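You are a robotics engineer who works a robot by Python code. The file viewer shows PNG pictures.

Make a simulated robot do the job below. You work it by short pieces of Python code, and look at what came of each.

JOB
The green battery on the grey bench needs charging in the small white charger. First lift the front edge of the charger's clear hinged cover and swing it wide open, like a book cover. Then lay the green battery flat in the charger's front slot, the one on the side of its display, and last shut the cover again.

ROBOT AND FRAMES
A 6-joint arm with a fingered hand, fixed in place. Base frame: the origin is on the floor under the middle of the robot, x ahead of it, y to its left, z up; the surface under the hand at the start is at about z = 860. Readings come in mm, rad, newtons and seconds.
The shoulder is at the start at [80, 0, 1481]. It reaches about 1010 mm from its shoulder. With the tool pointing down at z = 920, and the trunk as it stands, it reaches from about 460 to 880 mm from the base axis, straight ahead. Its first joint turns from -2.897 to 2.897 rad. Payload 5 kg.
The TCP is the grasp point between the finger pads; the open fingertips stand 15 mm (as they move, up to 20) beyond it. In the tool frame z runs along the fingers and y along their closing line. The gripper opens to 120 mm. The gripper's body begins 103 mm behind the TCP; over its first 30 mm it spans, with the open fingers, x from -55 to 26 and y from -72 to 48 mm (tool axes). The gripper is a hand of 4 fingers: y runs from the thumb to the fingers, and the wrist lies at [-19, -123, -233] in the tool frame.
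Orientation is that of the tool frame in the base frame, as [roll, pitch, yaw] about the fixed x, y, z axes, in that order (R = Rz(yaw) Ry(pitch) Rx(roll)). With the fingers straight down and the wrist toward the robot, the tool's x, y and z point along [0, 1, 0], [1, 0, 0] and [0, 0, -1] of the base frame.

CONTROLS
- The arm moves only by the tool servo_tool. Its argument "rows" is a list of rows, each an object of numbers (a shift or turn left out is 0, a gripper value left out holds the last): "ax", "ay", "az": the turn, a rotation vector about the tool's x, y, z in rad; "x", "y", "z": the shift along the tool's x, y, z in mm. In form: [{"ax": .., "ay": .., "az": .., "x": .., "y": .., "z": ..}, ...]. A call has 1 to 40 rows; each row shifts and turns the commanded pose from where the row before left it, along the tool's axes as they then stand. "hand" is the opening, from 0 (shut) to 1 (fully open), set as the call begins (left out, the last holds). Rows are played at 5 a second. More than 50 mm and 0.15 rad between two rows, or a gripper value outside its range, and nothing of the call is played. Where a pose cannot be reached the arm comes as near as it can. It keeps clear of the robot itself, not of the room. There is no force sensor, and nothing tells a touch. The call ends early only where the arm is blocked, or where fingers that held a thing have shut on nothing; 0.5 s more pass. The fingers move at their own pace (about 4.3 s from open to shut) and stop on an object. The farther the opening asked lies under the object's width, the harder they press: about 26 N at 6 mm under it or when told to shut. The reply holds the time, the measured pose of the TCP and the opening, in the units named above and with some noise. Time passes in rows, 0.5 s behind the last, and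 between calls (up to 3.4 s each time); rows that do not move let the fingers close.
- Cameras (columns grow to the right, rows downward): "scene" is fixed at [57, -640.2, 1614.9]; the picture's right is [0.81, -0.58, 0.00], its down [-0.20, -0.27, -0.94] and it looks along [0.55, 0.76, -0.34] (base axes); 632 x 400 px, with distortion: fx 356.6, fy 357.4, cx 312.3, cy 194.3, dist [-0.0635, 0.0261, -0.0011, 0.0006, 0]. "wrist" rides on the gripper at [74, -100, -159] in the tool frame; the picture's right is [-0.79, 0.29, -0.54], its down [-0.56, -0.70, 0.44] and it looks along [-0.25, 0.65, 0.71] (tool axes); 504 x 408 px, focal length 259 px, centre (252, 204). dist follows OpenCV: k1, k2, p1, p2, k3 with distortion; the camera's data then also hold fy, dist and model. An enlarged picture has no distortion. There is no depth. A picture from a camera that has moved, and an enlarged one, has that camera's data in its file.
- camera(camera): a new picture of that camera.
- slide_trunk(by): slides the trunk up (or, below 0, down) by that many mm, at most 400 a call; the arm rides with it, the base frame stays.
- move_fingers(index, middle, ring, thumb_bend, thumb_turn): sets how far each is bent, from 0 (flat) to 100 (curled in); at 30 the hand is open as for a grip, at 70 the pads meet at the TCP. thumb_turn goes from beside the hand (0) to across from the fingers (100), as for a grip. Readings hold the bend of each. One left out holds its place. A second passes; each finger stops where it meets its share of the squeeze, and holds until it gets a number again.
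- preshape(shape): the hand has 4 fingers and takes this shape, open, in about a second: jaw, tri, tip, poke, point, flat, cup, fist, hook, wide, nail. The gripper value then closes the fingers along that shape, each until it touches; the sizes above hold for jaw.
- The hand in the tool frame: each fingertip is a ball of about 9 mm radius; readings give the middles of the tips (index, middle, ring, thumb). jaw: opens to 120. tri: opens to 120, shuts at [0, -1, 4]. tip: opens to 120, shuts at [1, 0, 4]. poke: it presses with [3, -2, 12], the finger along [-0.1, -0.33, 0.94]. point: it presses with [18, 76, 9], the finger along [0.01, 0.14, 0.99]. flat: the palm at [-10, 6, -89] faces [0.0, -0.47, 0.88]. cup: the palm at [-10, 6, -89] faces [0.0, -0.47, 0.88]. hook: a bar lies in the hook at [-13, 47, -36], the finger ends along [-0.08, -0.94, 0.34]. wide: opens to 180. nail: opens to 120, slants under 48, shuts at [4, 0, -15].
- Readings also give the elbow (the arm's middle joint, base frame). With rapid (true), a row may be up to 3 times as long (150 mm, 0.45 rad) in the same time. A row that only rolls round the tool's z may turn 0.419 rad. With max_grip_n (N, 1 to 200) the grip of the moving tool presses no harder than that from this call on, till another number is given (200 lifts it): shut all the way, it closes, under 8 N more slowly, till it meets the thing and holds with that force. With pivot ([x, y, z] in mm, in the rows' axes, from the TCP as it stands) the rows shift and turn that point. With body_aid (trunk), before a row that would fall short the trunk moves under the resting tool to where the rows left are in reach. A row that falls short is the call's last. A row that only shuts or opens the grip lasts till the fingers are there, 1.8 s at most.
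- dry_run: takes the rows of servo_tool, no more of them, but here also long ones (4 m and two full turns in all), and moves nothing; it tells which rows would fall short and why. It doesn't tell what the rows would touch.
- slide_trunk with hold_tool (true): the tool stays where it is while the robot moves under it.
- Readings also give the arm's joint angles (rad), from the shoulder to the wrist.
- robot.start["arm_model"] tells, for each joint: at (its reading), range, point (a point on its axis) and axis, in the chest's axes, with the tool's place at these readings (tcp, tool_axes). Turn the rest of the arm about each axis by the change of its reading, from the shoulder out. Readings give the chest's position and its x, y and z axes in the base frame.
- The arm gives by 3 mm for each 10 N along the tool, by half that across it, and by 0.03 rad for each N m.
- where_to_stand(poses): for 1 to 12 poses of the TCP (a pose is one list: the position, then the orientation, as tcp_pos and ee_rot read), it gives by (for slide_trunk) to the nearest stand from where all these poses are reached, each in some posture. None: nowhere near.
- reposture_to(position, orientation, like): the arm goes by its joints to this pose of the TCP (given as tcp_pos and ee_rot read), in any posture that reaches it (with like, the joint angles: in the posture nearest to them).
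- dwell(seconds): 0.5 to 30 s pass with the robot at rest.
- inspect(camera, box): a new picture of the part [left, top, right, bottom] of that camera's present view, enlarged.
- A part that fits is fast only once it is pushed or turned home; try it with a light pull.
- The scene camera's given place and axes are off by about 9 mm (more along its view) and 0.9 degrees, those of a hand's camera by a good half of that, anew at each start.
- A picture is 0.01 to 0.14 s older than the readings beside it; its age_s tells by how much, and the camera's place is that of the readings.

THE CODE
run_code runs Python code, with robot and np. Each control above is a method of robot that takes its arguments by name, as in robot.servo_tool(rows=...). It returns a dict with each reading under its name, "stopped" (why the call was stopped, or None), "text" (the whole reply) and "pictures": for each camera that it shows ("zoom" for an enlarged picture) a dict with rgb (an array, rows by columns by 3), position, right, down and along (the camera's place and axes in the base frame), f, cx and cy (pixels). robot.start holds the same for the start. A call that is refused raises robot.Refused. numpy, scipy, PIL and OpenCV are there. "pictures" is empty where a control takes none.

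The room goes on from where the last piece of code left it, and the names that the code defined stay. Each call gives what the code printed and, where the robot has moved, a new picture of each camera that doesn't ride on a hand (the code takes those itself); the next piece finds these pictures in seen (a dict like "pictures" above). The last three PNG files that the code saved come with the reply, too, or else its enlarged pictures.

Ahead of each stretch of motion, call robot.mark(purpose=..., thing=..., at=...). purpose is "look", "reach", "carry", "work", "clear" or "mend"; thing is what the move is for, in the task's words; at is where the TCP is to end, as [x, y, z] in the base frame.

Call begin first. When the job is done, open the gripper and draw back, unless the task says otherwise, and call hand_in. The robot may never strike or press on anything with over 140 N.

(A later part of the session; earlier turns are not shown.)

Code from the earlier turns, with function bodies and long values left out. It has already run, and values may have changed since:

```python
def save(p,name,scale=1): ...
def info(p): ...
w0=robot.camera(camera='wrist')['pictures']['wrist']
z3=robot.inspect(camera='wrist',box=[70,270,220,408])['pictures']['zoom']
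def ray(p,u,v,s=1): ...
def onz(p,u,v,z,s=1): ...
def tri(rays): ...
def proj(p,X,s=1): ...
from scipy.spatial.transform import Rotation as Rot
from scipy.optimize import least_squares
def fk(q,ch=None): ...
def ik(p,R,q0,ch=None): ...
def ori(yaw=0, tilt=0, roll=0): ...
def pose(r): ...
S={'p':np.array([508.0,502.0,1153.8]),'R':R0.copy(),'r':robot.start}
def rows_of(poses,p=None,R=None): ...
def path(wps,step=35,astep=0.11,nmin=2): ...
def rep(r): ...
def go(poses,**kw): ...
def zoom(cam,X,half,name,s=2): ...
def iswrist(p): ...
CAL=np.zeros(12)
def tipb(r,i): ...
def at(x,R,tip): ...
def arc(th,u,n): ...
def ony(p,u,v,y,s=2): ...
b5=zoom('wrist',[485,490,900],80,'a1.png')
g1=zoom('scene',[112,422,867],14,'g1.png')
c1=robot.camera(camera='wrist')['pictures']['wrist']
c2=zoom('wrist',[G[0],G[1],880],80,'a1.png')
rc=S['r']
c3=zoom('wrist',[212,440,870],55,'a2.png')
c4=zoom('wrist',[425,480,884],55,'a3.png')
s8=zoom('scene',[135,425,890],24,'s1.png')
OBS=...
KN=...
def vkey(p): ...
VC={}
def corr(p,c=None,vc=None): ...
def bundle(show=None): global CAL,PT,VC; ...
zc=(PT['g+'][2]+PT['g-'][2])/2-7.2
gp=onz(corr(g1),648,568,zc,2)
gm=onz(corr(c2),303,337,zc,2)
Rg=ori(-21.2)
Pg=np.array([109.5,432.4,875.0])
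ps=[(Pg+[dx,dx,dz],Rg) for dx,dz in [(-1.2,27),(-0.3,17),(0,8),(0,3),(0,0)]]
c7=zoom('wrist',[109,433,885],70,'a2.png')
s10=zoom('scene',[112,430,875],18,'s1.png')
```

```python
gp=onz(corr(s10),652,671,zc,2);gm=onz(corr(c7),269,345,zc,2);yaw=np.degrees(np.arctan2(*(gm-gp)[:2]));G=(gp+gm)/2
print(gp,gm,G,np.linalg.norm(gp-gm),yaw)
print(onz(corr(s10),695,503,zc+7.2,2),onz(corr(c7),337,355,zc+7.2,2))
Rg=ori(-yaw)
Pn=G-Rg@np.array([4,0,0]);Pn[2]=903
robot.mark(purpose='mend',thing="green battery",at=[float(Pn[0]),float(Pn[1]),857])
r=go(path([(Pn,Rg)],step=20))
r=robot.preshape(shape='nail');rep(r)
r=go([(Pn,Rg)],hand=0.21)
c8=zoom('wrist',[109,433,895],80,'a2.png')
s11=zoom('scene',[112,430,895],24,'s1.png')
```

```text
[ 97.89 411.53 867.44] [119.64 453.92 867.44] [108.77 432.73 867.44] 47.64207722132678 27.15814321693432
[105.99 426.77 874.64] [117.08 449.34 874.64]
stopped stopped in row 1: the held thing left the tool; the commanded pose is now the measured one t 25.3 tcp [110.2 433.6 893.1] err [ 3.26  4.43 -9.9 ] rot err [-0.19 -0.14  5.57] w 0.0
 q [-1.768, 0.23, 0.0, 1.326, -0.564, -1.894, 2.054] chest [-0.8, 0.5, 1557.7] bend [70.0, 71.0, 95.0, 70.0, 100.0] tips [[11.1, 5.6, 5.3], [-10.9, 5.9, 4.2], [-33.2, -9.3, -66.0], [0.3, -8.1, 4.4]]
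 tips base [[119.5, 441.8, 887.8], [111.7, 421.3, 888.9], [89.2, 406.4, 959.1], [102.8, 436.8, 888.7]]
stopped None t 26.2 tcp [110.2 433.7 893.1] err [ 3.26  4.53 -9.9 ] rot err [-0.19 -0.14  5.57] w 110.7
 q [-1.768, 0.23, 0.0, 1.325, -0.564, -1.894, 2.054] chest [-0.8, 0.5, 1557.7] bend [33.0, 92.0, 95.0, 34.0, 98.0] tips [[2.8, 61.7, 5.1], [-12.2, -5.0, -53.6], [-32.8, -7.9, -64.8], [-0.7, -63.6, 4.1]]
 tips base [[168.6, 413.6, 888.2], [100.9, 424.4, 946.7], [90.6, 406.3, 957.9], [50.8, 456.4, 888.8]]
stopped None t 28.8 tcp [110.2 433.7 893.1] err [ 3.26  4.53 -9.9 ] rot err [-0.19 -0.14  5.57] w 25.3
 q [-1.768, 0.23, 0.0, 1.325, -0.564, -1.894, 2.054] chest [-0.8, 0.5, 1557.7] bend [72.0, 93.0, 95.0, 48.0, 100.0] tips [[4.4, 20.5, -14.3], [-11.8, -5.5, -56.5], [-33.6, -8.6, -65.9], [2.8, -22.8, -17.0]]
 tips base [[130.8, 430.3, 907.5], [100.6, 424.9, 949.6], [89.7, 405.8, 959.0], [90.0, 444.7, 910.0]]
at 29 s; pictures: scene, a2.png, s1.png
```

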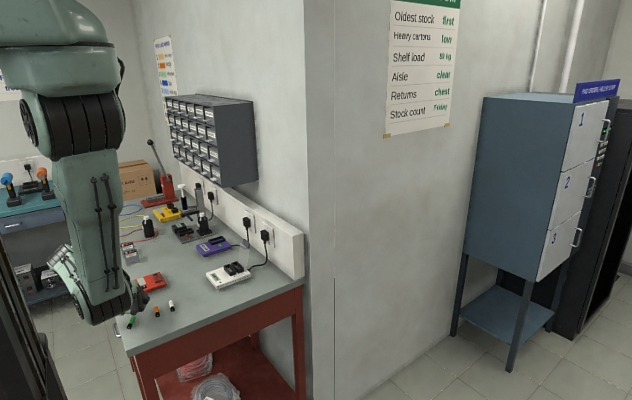

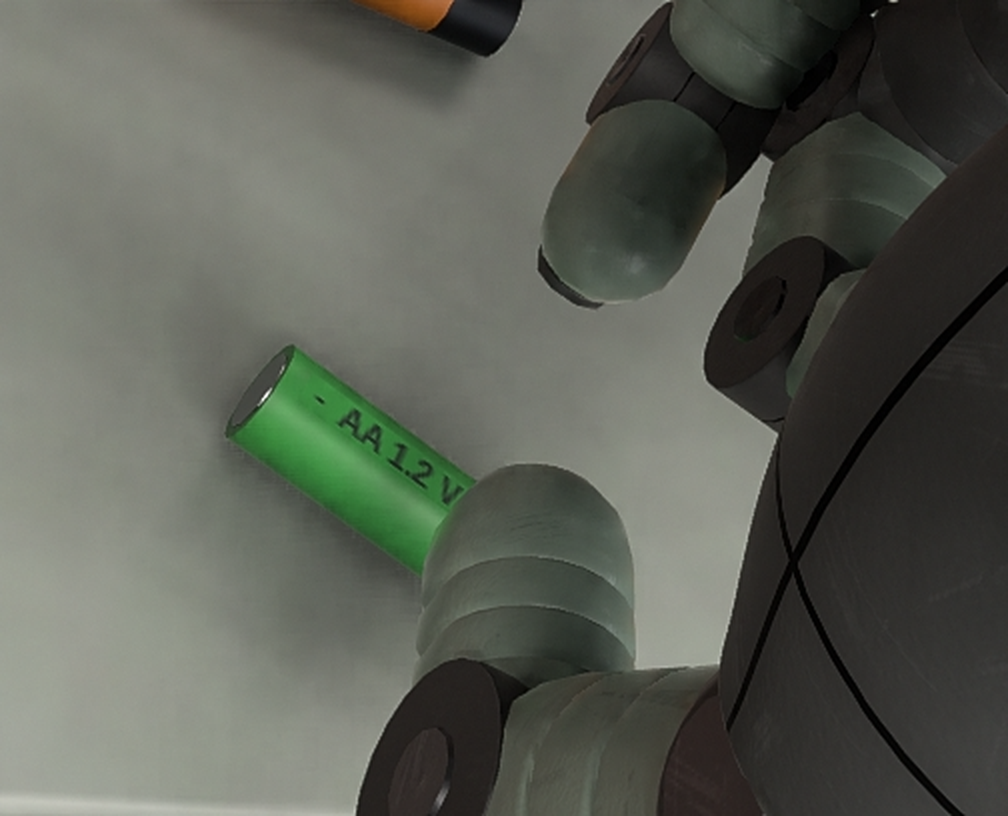

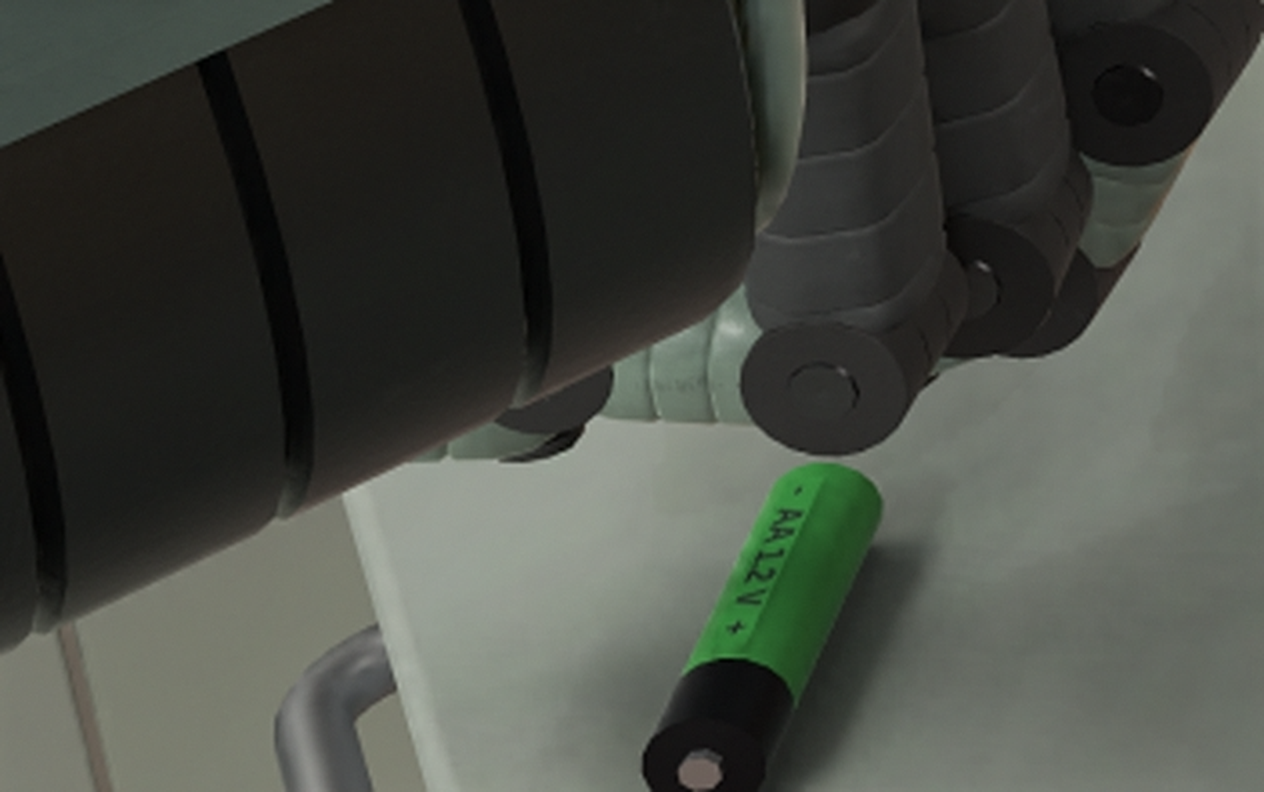

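```python
def go(poses,**kw):
    r=robot.servo_tool(rows=rows_of(poses),**kw)
    S['p'],S['R']=np.array(poses[-1][0]),poses[-1][1];S['r']=r;rep(r)
    if r['stopped']:
        S['p'],S['R']=pose(r); raise RuntimeError(r['stopped'])
    return r
S['p'],S['R']=pose(S['r'])
print(onz(corr(s11),700,771,zc,2),onz(corr(c8),260,390,zc,2))
yaw=26.8;Rg=ori(-yaw);MID=np.array([3.6,-1.1,0])
Pn=G+[0.1,0.2,0]-Rg@MID;Pn[2]=854.0
ps=path([(Pn+[0,0,16],Rg),(Pn+[0,0,3],Rg)],step=12,astep=0.06)+[(Pn,Rg)]
r=go(ps)
c9=zoom('wrist',[109,433,870],80,'a2.png')
s12=zoom('scene',[112,430,875],18,'s1.png')
```

```text
[ 97.82 411.19 867.44] [118.13 453.78 867.44]
stopped None t 30.4 tcp [107.6 429.7 854.2] err [-0.62  0.48  0.2 ] rot err [0.2  0.26 0.11] w 26.3
 q [-1.761, 0.265, 0.0, 1.162, -0.513, -1.82, 2.197] chest [-0.9, 0.5, 1557.7] bend [72.0, 93.0, 95.0, 48.0, 100.0] tips [[4.1, 23.0, -14.7], [-11.7, -4.5, -55.4], [-33.4, -8.5, -64.9], [2.8, -22.8, -17.0]]
 tips base [[130.1, 423.0, 868.8], [98.6, 421.1, 909.6], [85.3, 403.5, 919.1], [88.6, 442.4, 871.3]]
at 30 s; pictures: scene, a2.png, s1.png
```

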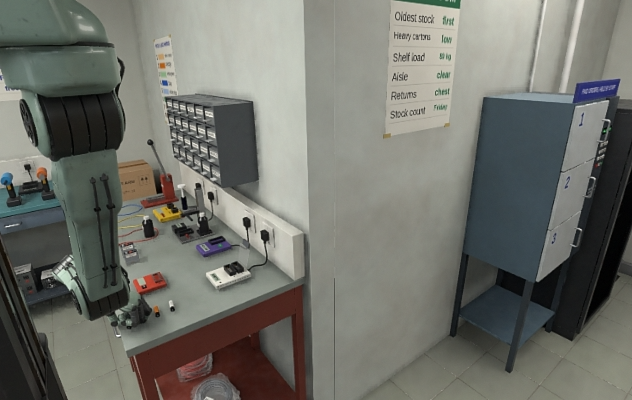

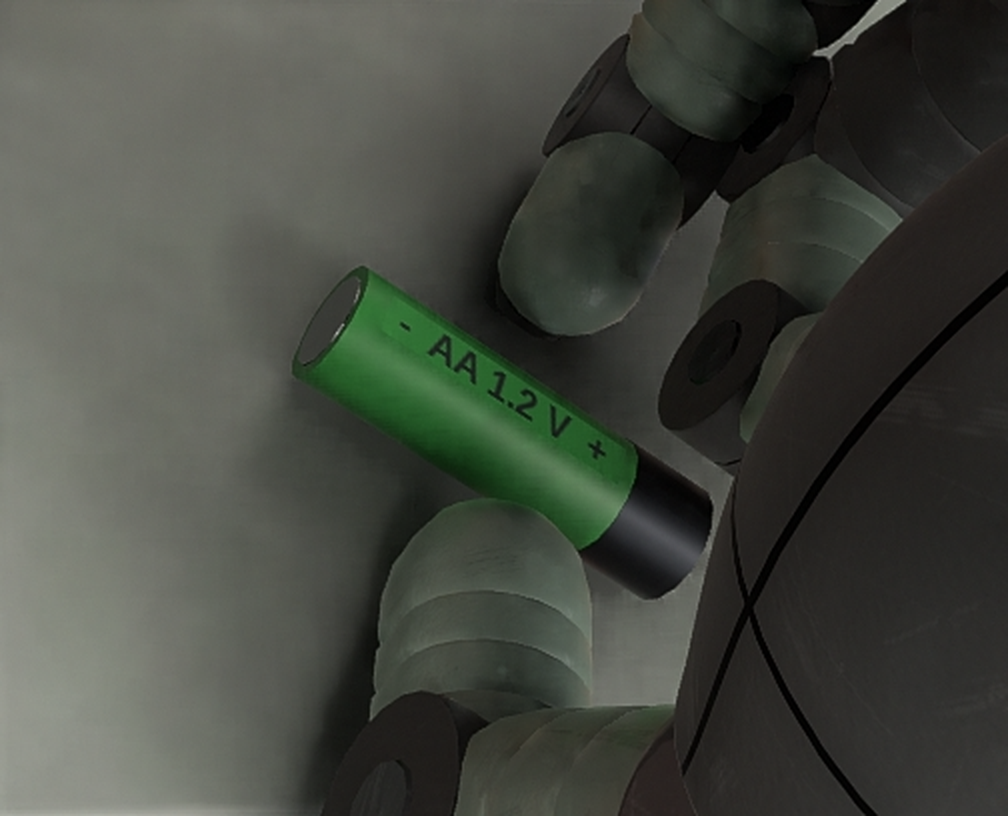

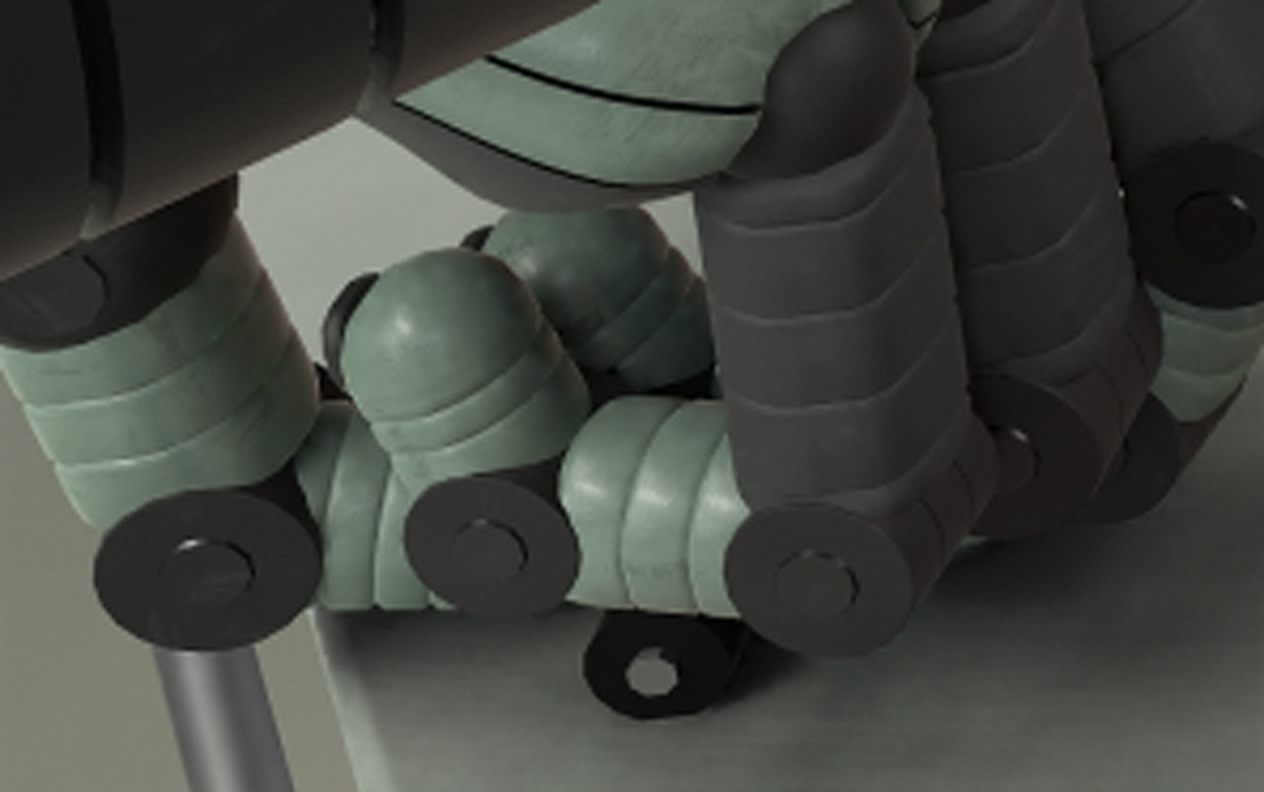

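```python
Pn[2]=852.5
r=go([(Pn,Rg)]*7,hand=0,max_grip_n=5)
c10=zoom('wrist',[109,433,870],80,'a2.png')
s13=zoom('scene',[112,430,875],18,'s1.png')
```

```text
stopped None t 32.3 tcp [108.1 429.9 853.5] err [-0.12  0.68  1.  ] rot err [0.3  0.21 0.23] w 10.5
 q [-1.763, 0.269, 0.0, 1.154, -0.513, -1.815, 2.203] chest [-0.8, 0.3, 1557.7] bend [74.0, 97.0, 99.0, 48.0, 100.0] tips [[4.5, 12.0, -15.9], [-12.0, -5.0, -63.4], [-33.3, -8.3, -71.5], [2.6, -15.9, -17.1]]
 tips base [[120.9, 428.5, 869.3], [98.5, 421.1, 916.9], [86.0, 403.5, 924.9], [95.1, 439.2, 870.7]]
at 32 s; pictures: scene, a2.png, s1.png
```

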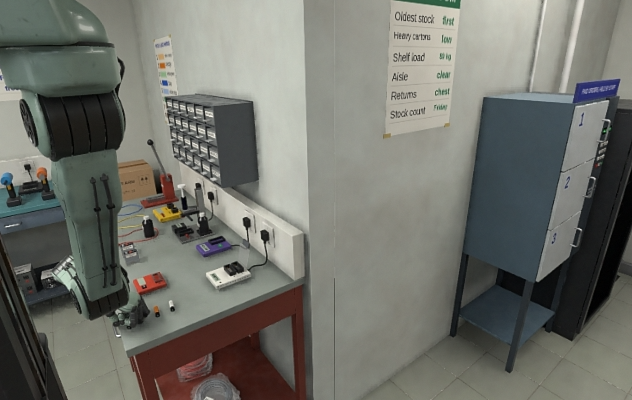

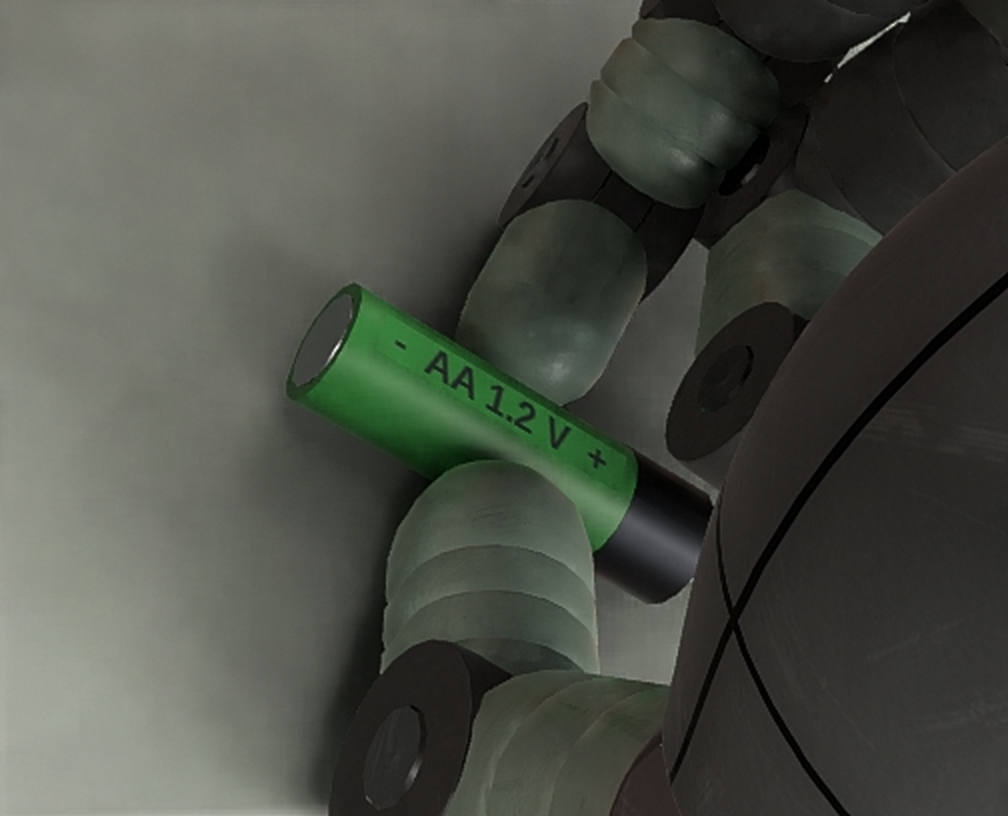

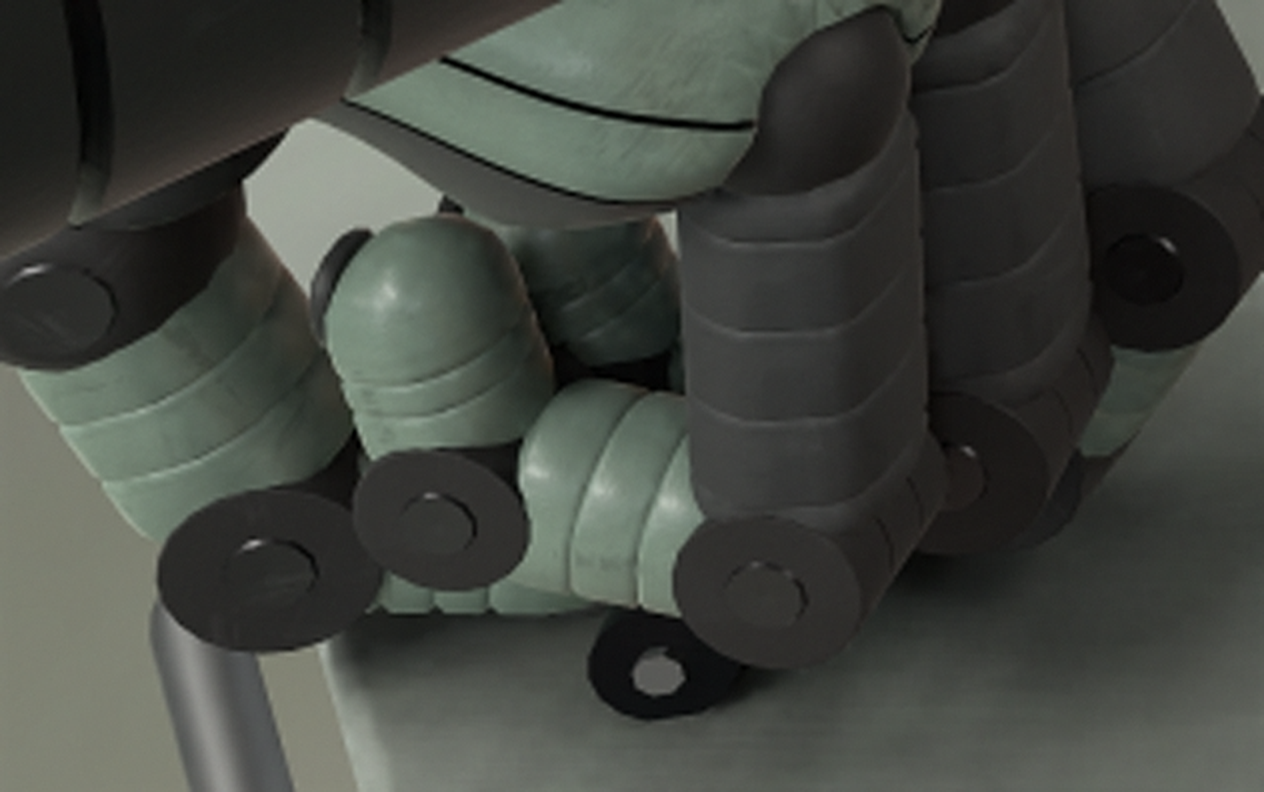

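```python
rgrasp=S['r']
robot.mark(purpose='carry',thing="green battery",at=[480,486,897])
r=go([(Pn+[0,0,dz],Rg) for dz in [4,11,19,27]])
c11=zoom('wrist',[109,433,896],80,'a2.png')
s14=zoom('scene',[112,430,885],18,'s1.png')
```

```text
stopped None t 33.5 tcp [106.3 428.8 879.9] err [-1.92 -0.42  0.4 ] rot err [0.22 0.31 0.23] w 9.9
 q [-1.763, 0.25, 0.0, 1.262, -0.524, -1.892, 2.155] chest [-0.8, 0.4, 1557.7] bend [74.0, 100.0, 100.0, 48.0, 100.0] tips [[4.2, 11.8, -14.7], [-12.6, -3.5, -67.0], [-32.7, -5.6, -76.1], [2.6, -15.9, -17.1]]
 tips base [[118.8, 427.2, 894.5], [97.9, 418.8, 946.9], [87.1, 401.8, 956.0], [93.3, 438.2, 897.1]]
at 33 s; pictures: scene, a2.png, s1.png
```

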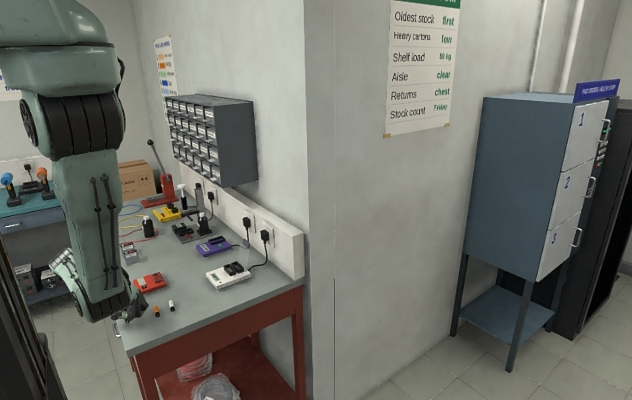

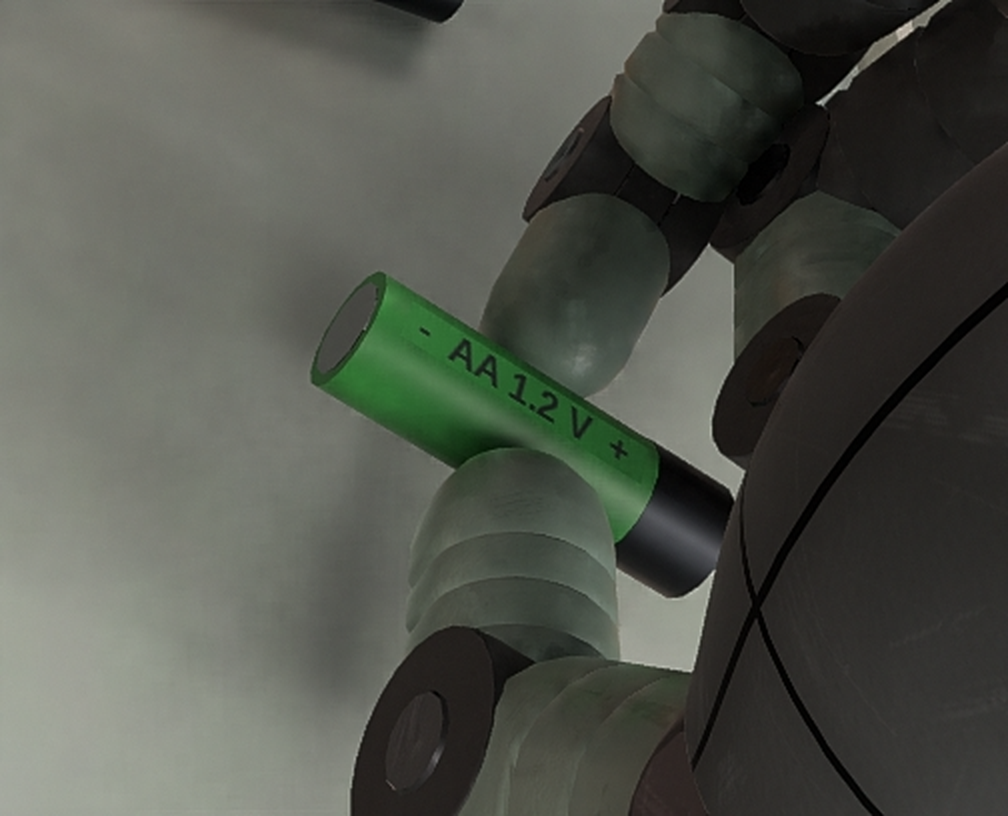

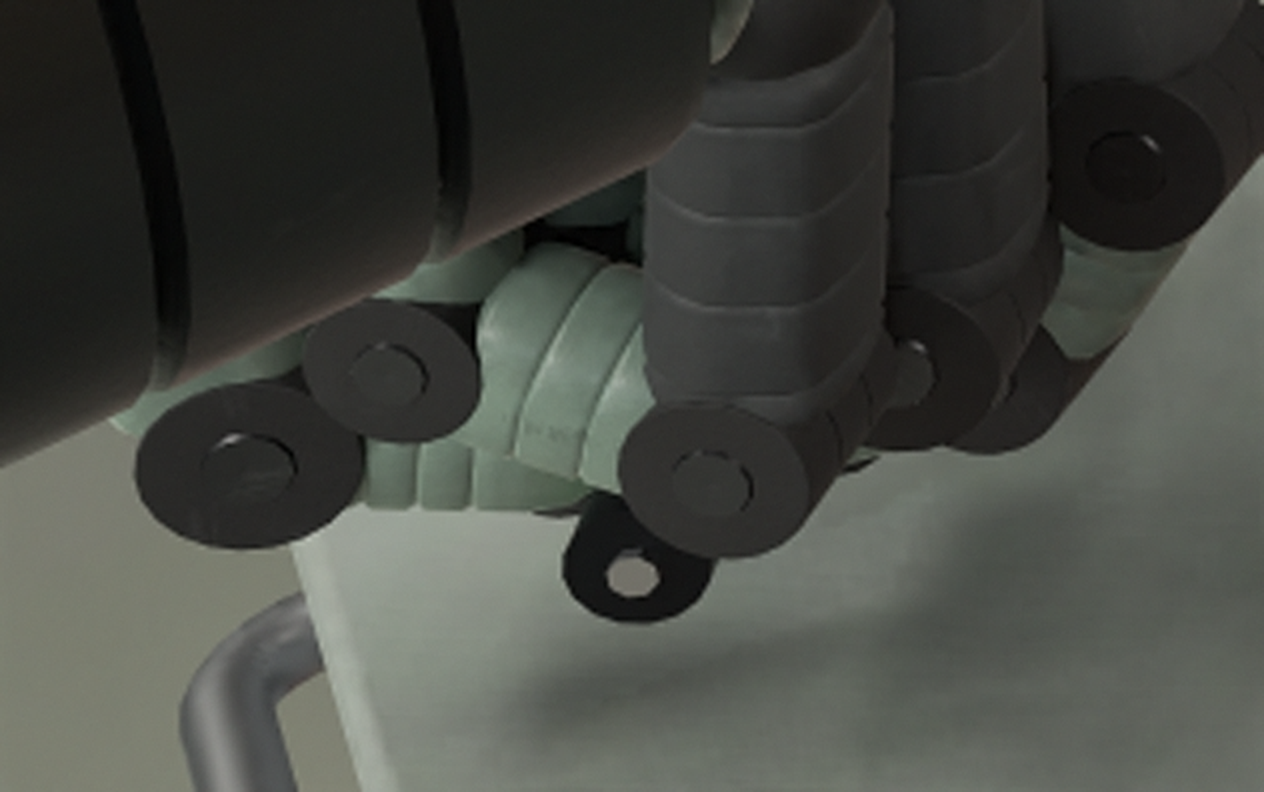

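```python
def ontool(pic,uv,r,axis,val,s=2):
    p,R=pose(r);o,d=ray(corr(pic),*uv,s);o=R.T@(o-p);d=R.T@d;return o+d*(val-o[axis])/d[axis]
def totool(X,r):
    p,R=pose(r);return R.T@(X-p)
rl=S['r']
print('index PIP',ontool(s14,(1126,163),rl,0,1),'DIP',ontool(s14,(985,372),rl,0,-2),'ring PIP',ontool(s14,(712,481),rl,0,-47),'mid PIP',ontool(s14,(900,372),rl,0,-23),'thumb IP',ontool(s14,(248,467),rl,0,-18))
a=onz(corr(s13),658,674,zc,2);b=onz(corr(c10),322,342,zc,2);print(a,b,totool(a,rgrasp),totool(b,rgrasp))
for pic,r_,pts in [(c10,rgrasp,[(400,345),(597,459)]),(c11,rl,[(425,332),(619,449)])]:
    print([ontool(pic,u,r_,2,-21.2) for u in pts])
print(ontool(c11,(348,329),rl,2,-14),ontool(s14,(632,575),rl,2,-14))
for n,u in [('m1',(300,334)),('plus1',(633,574))]: print(n,onz(corr(b5),*u,886,2))
SL=np.mean([PT[k] for k in ['sBL','sBR','sFL','sFR']],0);print(SL)
```

```text
index PIP [  1.    47.9  -40.89] DIP [ -2.    30.91 -19.01] ring PIP [-47.    21.77 -43.08] mid PIP [-23.    31.43 -35.76] thumb IP [-18.   -34.13 -29.68]
[ 98.31 410.65 867.44] [116.25 456.13 867.44] [-21.55  -0.22 -14.01] [ 27.15  -4.52 -13.84]
[array([ 21.81,  -4.64, -21.2 ]), array([ -3.85,  -2.99, -21.2 ])]
[array([ 21.99,  -1.09, -21.2 ]), array([ -3.56,   0.08, -21.2 ])]
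[ 27.33  -1.04 -14.  ] [-22.15   1.24 -14.  ]
m1 [480.97 527.58 886.  ]
plus1 [478.78 451.57 886.  ]
[478.38 489.6  903.16]
at 33 s; pictures: none, as the robot has not moved
```

```python
def camM(p): return np.array([p['right'],p['down'],p['along']]).T
p_,R_=pose(robot.start);MC=R_.T@camM(w0);TC=R_.T@(w0['position']-p_)
def toolpose(pic):
    R=camM(pic)@MC.T;return pic['position']-R@TC,R
def inhand(pic,uv,axis,val,s=2):
    p,R=toolpose(pic);o,d=ray(corr(pic,vc={}),*uv,s);o=R.T@(o-p);d=R.T@d;return o+d*(val-o[axis])/d[axis]
print(TC,toolpose(c10)[0],toolpose(c11)[0])
for pic,pts,e in [(c10,[(400,345),(597,459)],(322,342)),(c11,[(425,332),(619,449)],(348,329))]:
    print([inhand(pic,u,2,-21.2) for u in pts],inhand(pic,e,2,-14))
BT=np.array([2.7,-1.2,-14.]);Rp=ori(-2.6,10)
ps=path([at((150,438,918),ori(-24,1),BT),at((420,483,938),ori(-4,9),BT),at((477.5,489.6,926),Rp,BT)],step=24,astep=0.06)
d=robot.dry_run(rows=rows_of(ps))['text'];print(len(ps),d)
if d.startswith('every row'):
    r=go(ps)
    d1=zoom('wrist',[478,490,910],80,'a2.png')
    s15=zoom('scene',[490,480,925],26,'s1.png')
```

```text
[  74.76  -99.98 -159.12] [105.22 430.15 852.42] [106.21 427.68 878.95]
[array([ 22.36,  -1.11, -21.2 ]), array([ -3.49,   0.51, -21.2 ])] [ 27.83  -1.15 -14.  ]
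[array([ 22.56,  -0.73, -21.2 ]), array([ -3.15,   0.36, -21.2 ])] [ 27.98  -0.72 -14.  ]
19 every row is in reach
fingertips at the last pose, as now bent (base frame): [[490.0, 491.0, 929.0], [466.0, 475.0, 978.0], [460.0, 454.0, 986.0], [462.0, 490.0, 927.0]]
stopped None t 37.8 tcp [482.6 487.4 910.9] err [ 1.61  0.66 -1.52] rot err [-0.07 -0.17 -0.02] w 9.9
 q [-1.105, 0.414, 0.0, 1.033, -0.808, -1.183, 1.37] chest [-0.7, 0.7, 1557.7] bend [74.0, 100.0, 100.0, 48.0, 100.0] tips [[4.2, 11.8, -14.7], [-12.6, -3.5, -67.0], [-32.7, -5.6, -76.1], [2.6, -15.9, -17.1]]
 tips base [[491.8, 491.2, 927.4], [466.8, 475.6, 976.2], [462.2, 455.7, 984.8], [464.1, 490.9, 924.9]]
at 38 s; pictures: scene, a2.png, s1.png
```

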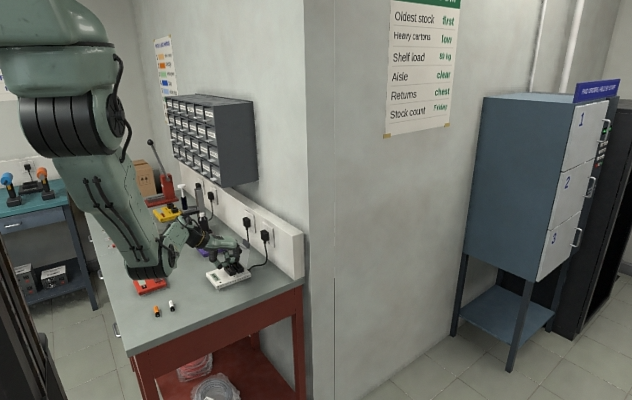

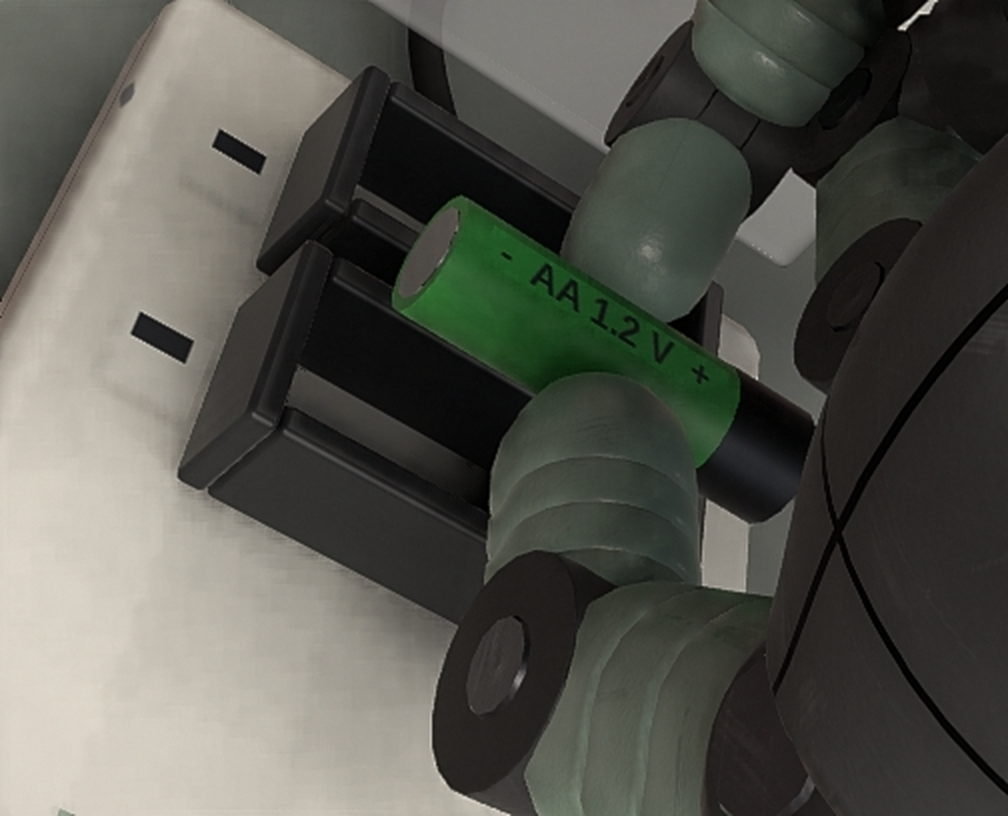

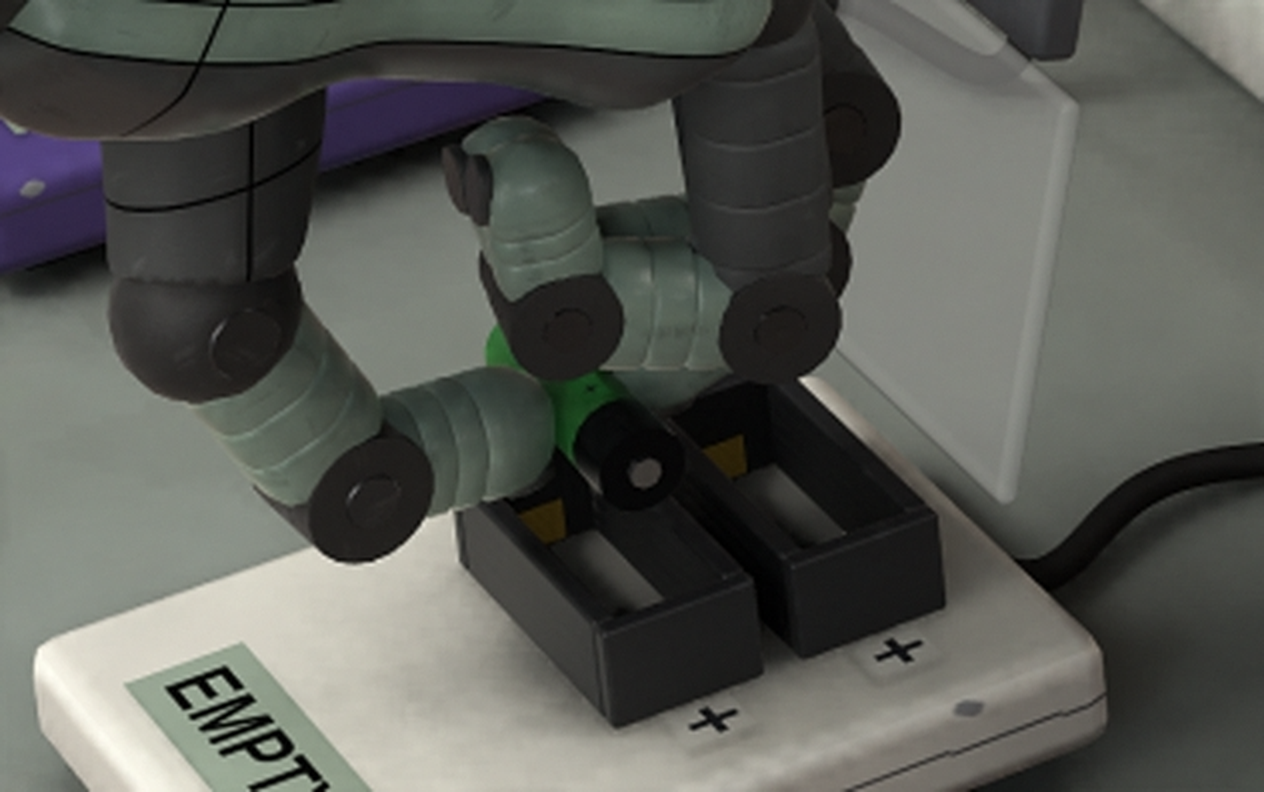

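```python
OBS+=[('m1',d1,(162,337),2,2),('m2',d1,(239,152),2,2),('sFL',d1,(248,410),2,5),('sBL',d1,(309,236),2,5),('dBL',d1,(63,809),2,3),
('h+',d1,(701,374),2,2),('h+',s15,(591,388),2,2),('plus1',s15,(713,719),2,1.5),('plus2',s15,(897,650),2,1.5),('dBL',s15,(242,643),2,1.5),
('sFR',s15,(604,637),2,3),('sBR',s15,(756,583),2,3)]
bundle()
hp=PT['h+']
zb=hp[2]-7.1
print('minus end',onz(corr(d1),430,253,zb,2),'nub',onz(corr(s15),644,472,zb,2),'label-',onz(corr(d1),507,256,hp[2],2),'scene - end',onz(corr(s15),527,358,zb,2))
print(tri([ray(corr(d1),430,253,2),ray(corr(s15),527,358,2)]))
print('inner corners',onz(corr(d1),287,408,903,2),onz(corr(d1),331,271,903,2),onz(corr(s15),612,623,903,2),onz(corr(s15),732,581,903,2))
print(toolpose(d1)[0],S['p'])
d2=zoom('scene',[478,480,915],12,'s1.png')
```

```text
scene [ 1.42 -4.38 -8.75] [-0.36  0.1   1.29] wrist [-1.93 -1.38  9.11] [-0.6   0.05  0.17] rms 0.5713363094656206
[39, 537, 1066] [-0.02 -0.52  0.03] [0.09 0.02 0.03]
[217, 546, 1128] [ 0.81 -0.1   0.1 ] [0.06 0.15 0.03]
[228, 550, 1042] [ 0.25 -0.37 -0.03] [ 0.07  0.04 -0.  ]
[255, 551, 1092] [-0.37  0.78  0.  ] [-0.18 -0.12 -0.01]
[308, 546, 1136] [-0.24 -0.28 -0.16] [ 0.09 -0.06  0.02]
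[325, 551, 1135] [-0.13  0.22  0.01] [-0.06 -0.03 -0.  ]
[358, 567, 1051] [-0.52  0.12 -0.2 ] [-0.04 -0.07  0.01]
[408, 577, 1313] [0.22 0.23 0.05] [-0.09  0.09 -0.06]
known res [ 0.23  0.22  0.22 -0.17 -0.45  1.    0.09  0.53 -1.23  1.23 -1.78  3.24  0.15  2.06  1.61 -1.78 -0.71 -0.23  1.19 -3.08 -0.   -0.09  0.9  -0.44
 -1.14 -0.56]
cBL [529.3  528.94 907.54]
cBR [529.43 449.66 907.55]
cFL [460.98 529.06 907.99]
cFR [460.38 450.25 908.  ]
dBL [428.28 519.02 886.14]
dBR [427.81 459.37 886.35]
dFL [408.48 519.21 886.28]
dFR [408.3  459.48 886.24]
g+ [106.41 425.84 874.64]
g- [115.41 450.27 874.66]
h+ [477.01 482.37 932.17]
m1 [481.44 527.37 886.  ]
m2 [513.01 527.32 886.3 ]
o+ [189.77 433.45 874.67]
o- [192.16 459.32 874.5 ]
plus1 [478.85 451.27 886.37]
plus2 [510.61 451.1  886.53]
r+ [239.3  581.85 883.22]
reset [531.   709.53 889.85]
sBL [491.18 519.77 903.42]
sBR [491.41 458.57 903.19]
sFL [465.88 519.88 903.3 ]
sFR [465.6  459.09 903.08]
tBL [459.5  513.87 913.6 ]
tBR [459.77 465.07 912.45]
tFL [439.32 514.47 913.16]
tFR [439.31 465.76 913.48]
w+ [239.2  433.49 874.64]
w- [243.11 459.04 874.49]
minus end [478.47 513.81 925.07] nub [477.58 465.06 925.07] label- [476.96 508.47 932.17] scene - end [477.11 509.23 925.07]
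(array([479.09, 513.15, 923.27]), [0.8, 0.8])
inner corners [468.74 515.77 903.  ] [488.68 515.81 903.  ] [468.25 461.54 903.  ] [488.42 461.1  903.  ]
[480.58 485.06 912.11] [480.99 486.74 912.42]
at 38 s; pictures: s1.png
```

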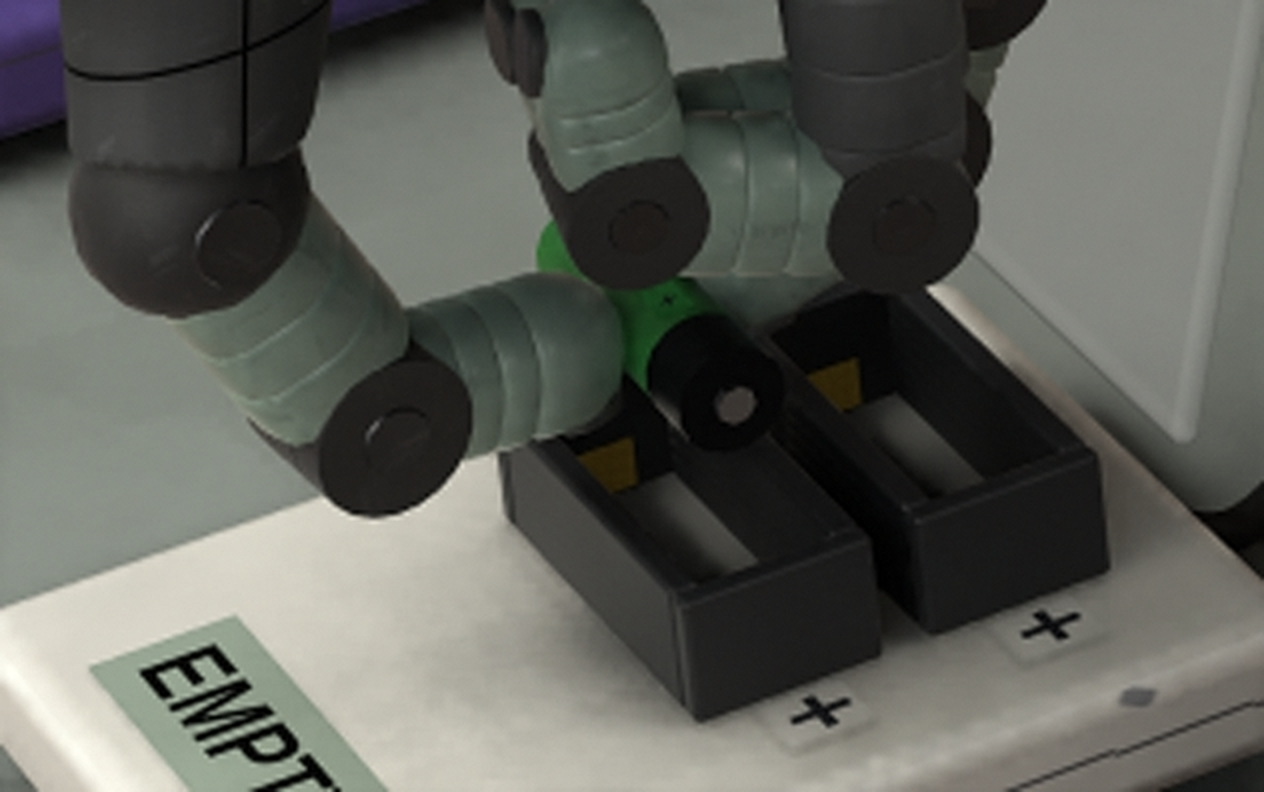

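```python
p=S['p'].copy()
robot.mark(purpose='carry',thing="green battery",at=(p+[0.3,-0.5,-11.5]).round().tolist())
r=go([(p+np.array([0.3,-0.5,-11.5])*k,Rp) for k in [0.3,0.65,0.9,1]])
d3=zoom('wrist',[478,490,910],80,'a2.png')
s16=zoom('scene',[490,480,925],26,'s1.png')
```

```text
stopped None t 39.2 tcp [482.1 486.2 899.6] err [ 0.81 -0.04 -1.32] rot err [ 0.05 -0.18 -0.02] w 9.7
 q [-1.105, 0.421, 0.0, 0.99, -0.82, -1.157, 1.398] chest [-0.7, 0.6, 1557.7] bend [74.0, 100.0, 100.0, 48.0, 100.0] tips [[4.2, 11.8, -14.7], [-12.6, -3.5, -67.0], [-32.7, -5.6, -76.1], [2.6, -15.9, -17.1]]
 tips base [[491.3, 490.0, 916.2], [466.3, 474.2, 964.9], [461.7, 454.3, 973.5], [463.6, 489.6, 913.6]]
at 39 s; pictures: scene, a2.png, s1.png
```

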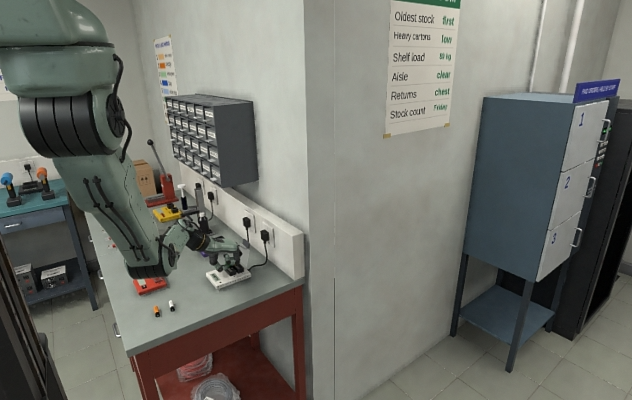

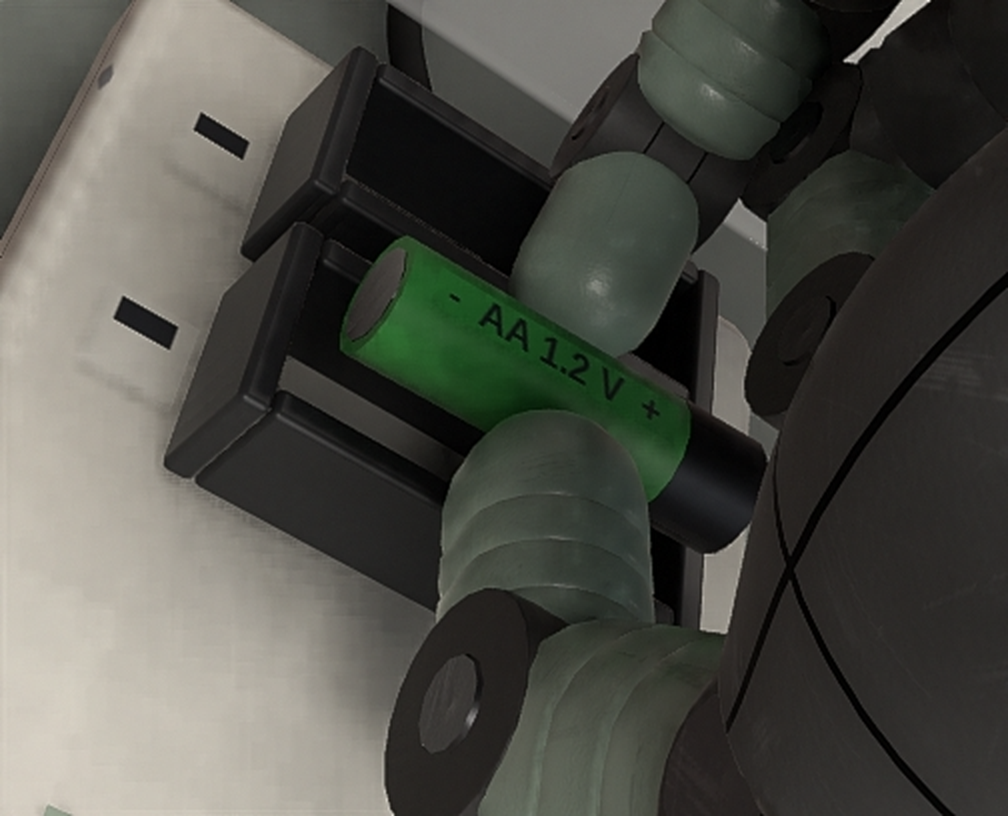

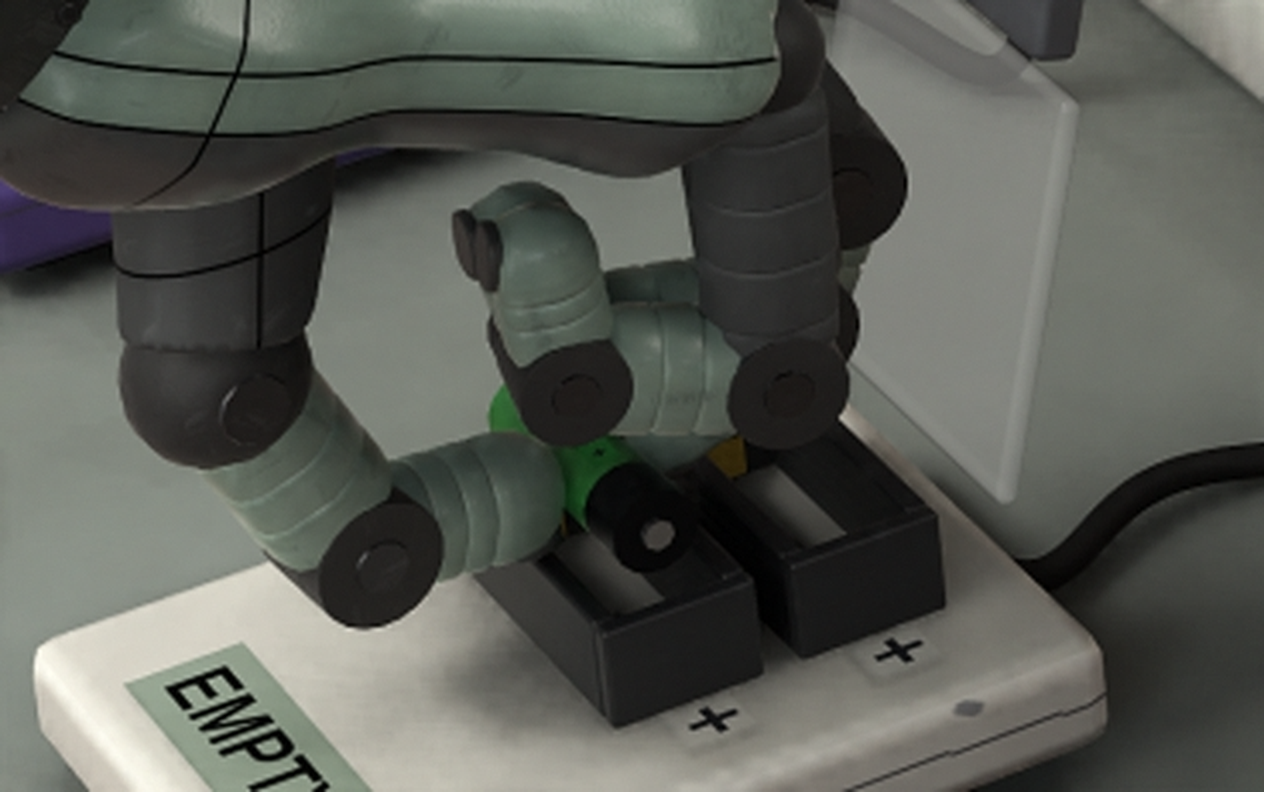

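```python
q=corr(d3)
off=np.mean([PT[k]-onz(q,*u,PT[k][2],2) for k,u in [('m1',(146,323)),('m2',(221,136))]],0);q['position']=q['position']+off
hp,e=tri([ray(q,651,410,2),ray(corr(s16),599,453,2)]);zb=hp[2]-7.1
a=onz(q,377,293,zb,2);b=onz(corr(s16),657,535,zb,2);print(off,hp,e,a,b,(a+b)/2)
c=(a+b)/2
if abs(c[0]-478.5)<1.5 and abs(c[1]-489.1)<1.2:
    robot.mark(purpose='clear',thing="green battery",at=S['p'].round().tolist())
    r=go([(S['p'],Rp)],hand=0.18)
    d4=zoom('wrist',[478,490,910],80,'a2.png')
    s17=zoom('scene',[485,480,915],28,'s1.png')
```

```text
[-2.01 -0.07  0.  ] [476.68 481.04 921.21] [0.0, 0.0] [477.45 512.69 914.11] [478.02 463.75 914.11] [477.74 488.22 914.11]
stopped None t 40.7 tcp [482.  486.  899.7] err [ 0.71 -0.24 -1.22] rot err [ 0.05 -0.18 -0.14] w 21.4
 q [-1.105, 0.421, 0.0, 0.99, -0.82, -1.157, 1.398] chest [-0.8, 0.5, 1557.7] bend [72.0, 94.0, 95.0, 48.0, 100.0] tips [[4.1, 20.1, -15.0], [-11.5, -4.9, -57.4], [-32.6, -7.9, -65.8], [1.5, -21.7, -15.8]]
 tips base [[499.3, 489.3, 918.0], [466.5, 475.2, 955.3], [461.1, 454.3, 963.0], [457.9, 488.6, 911.4]]
at 41 s; pictures: scene, a2.png, s1.png
```

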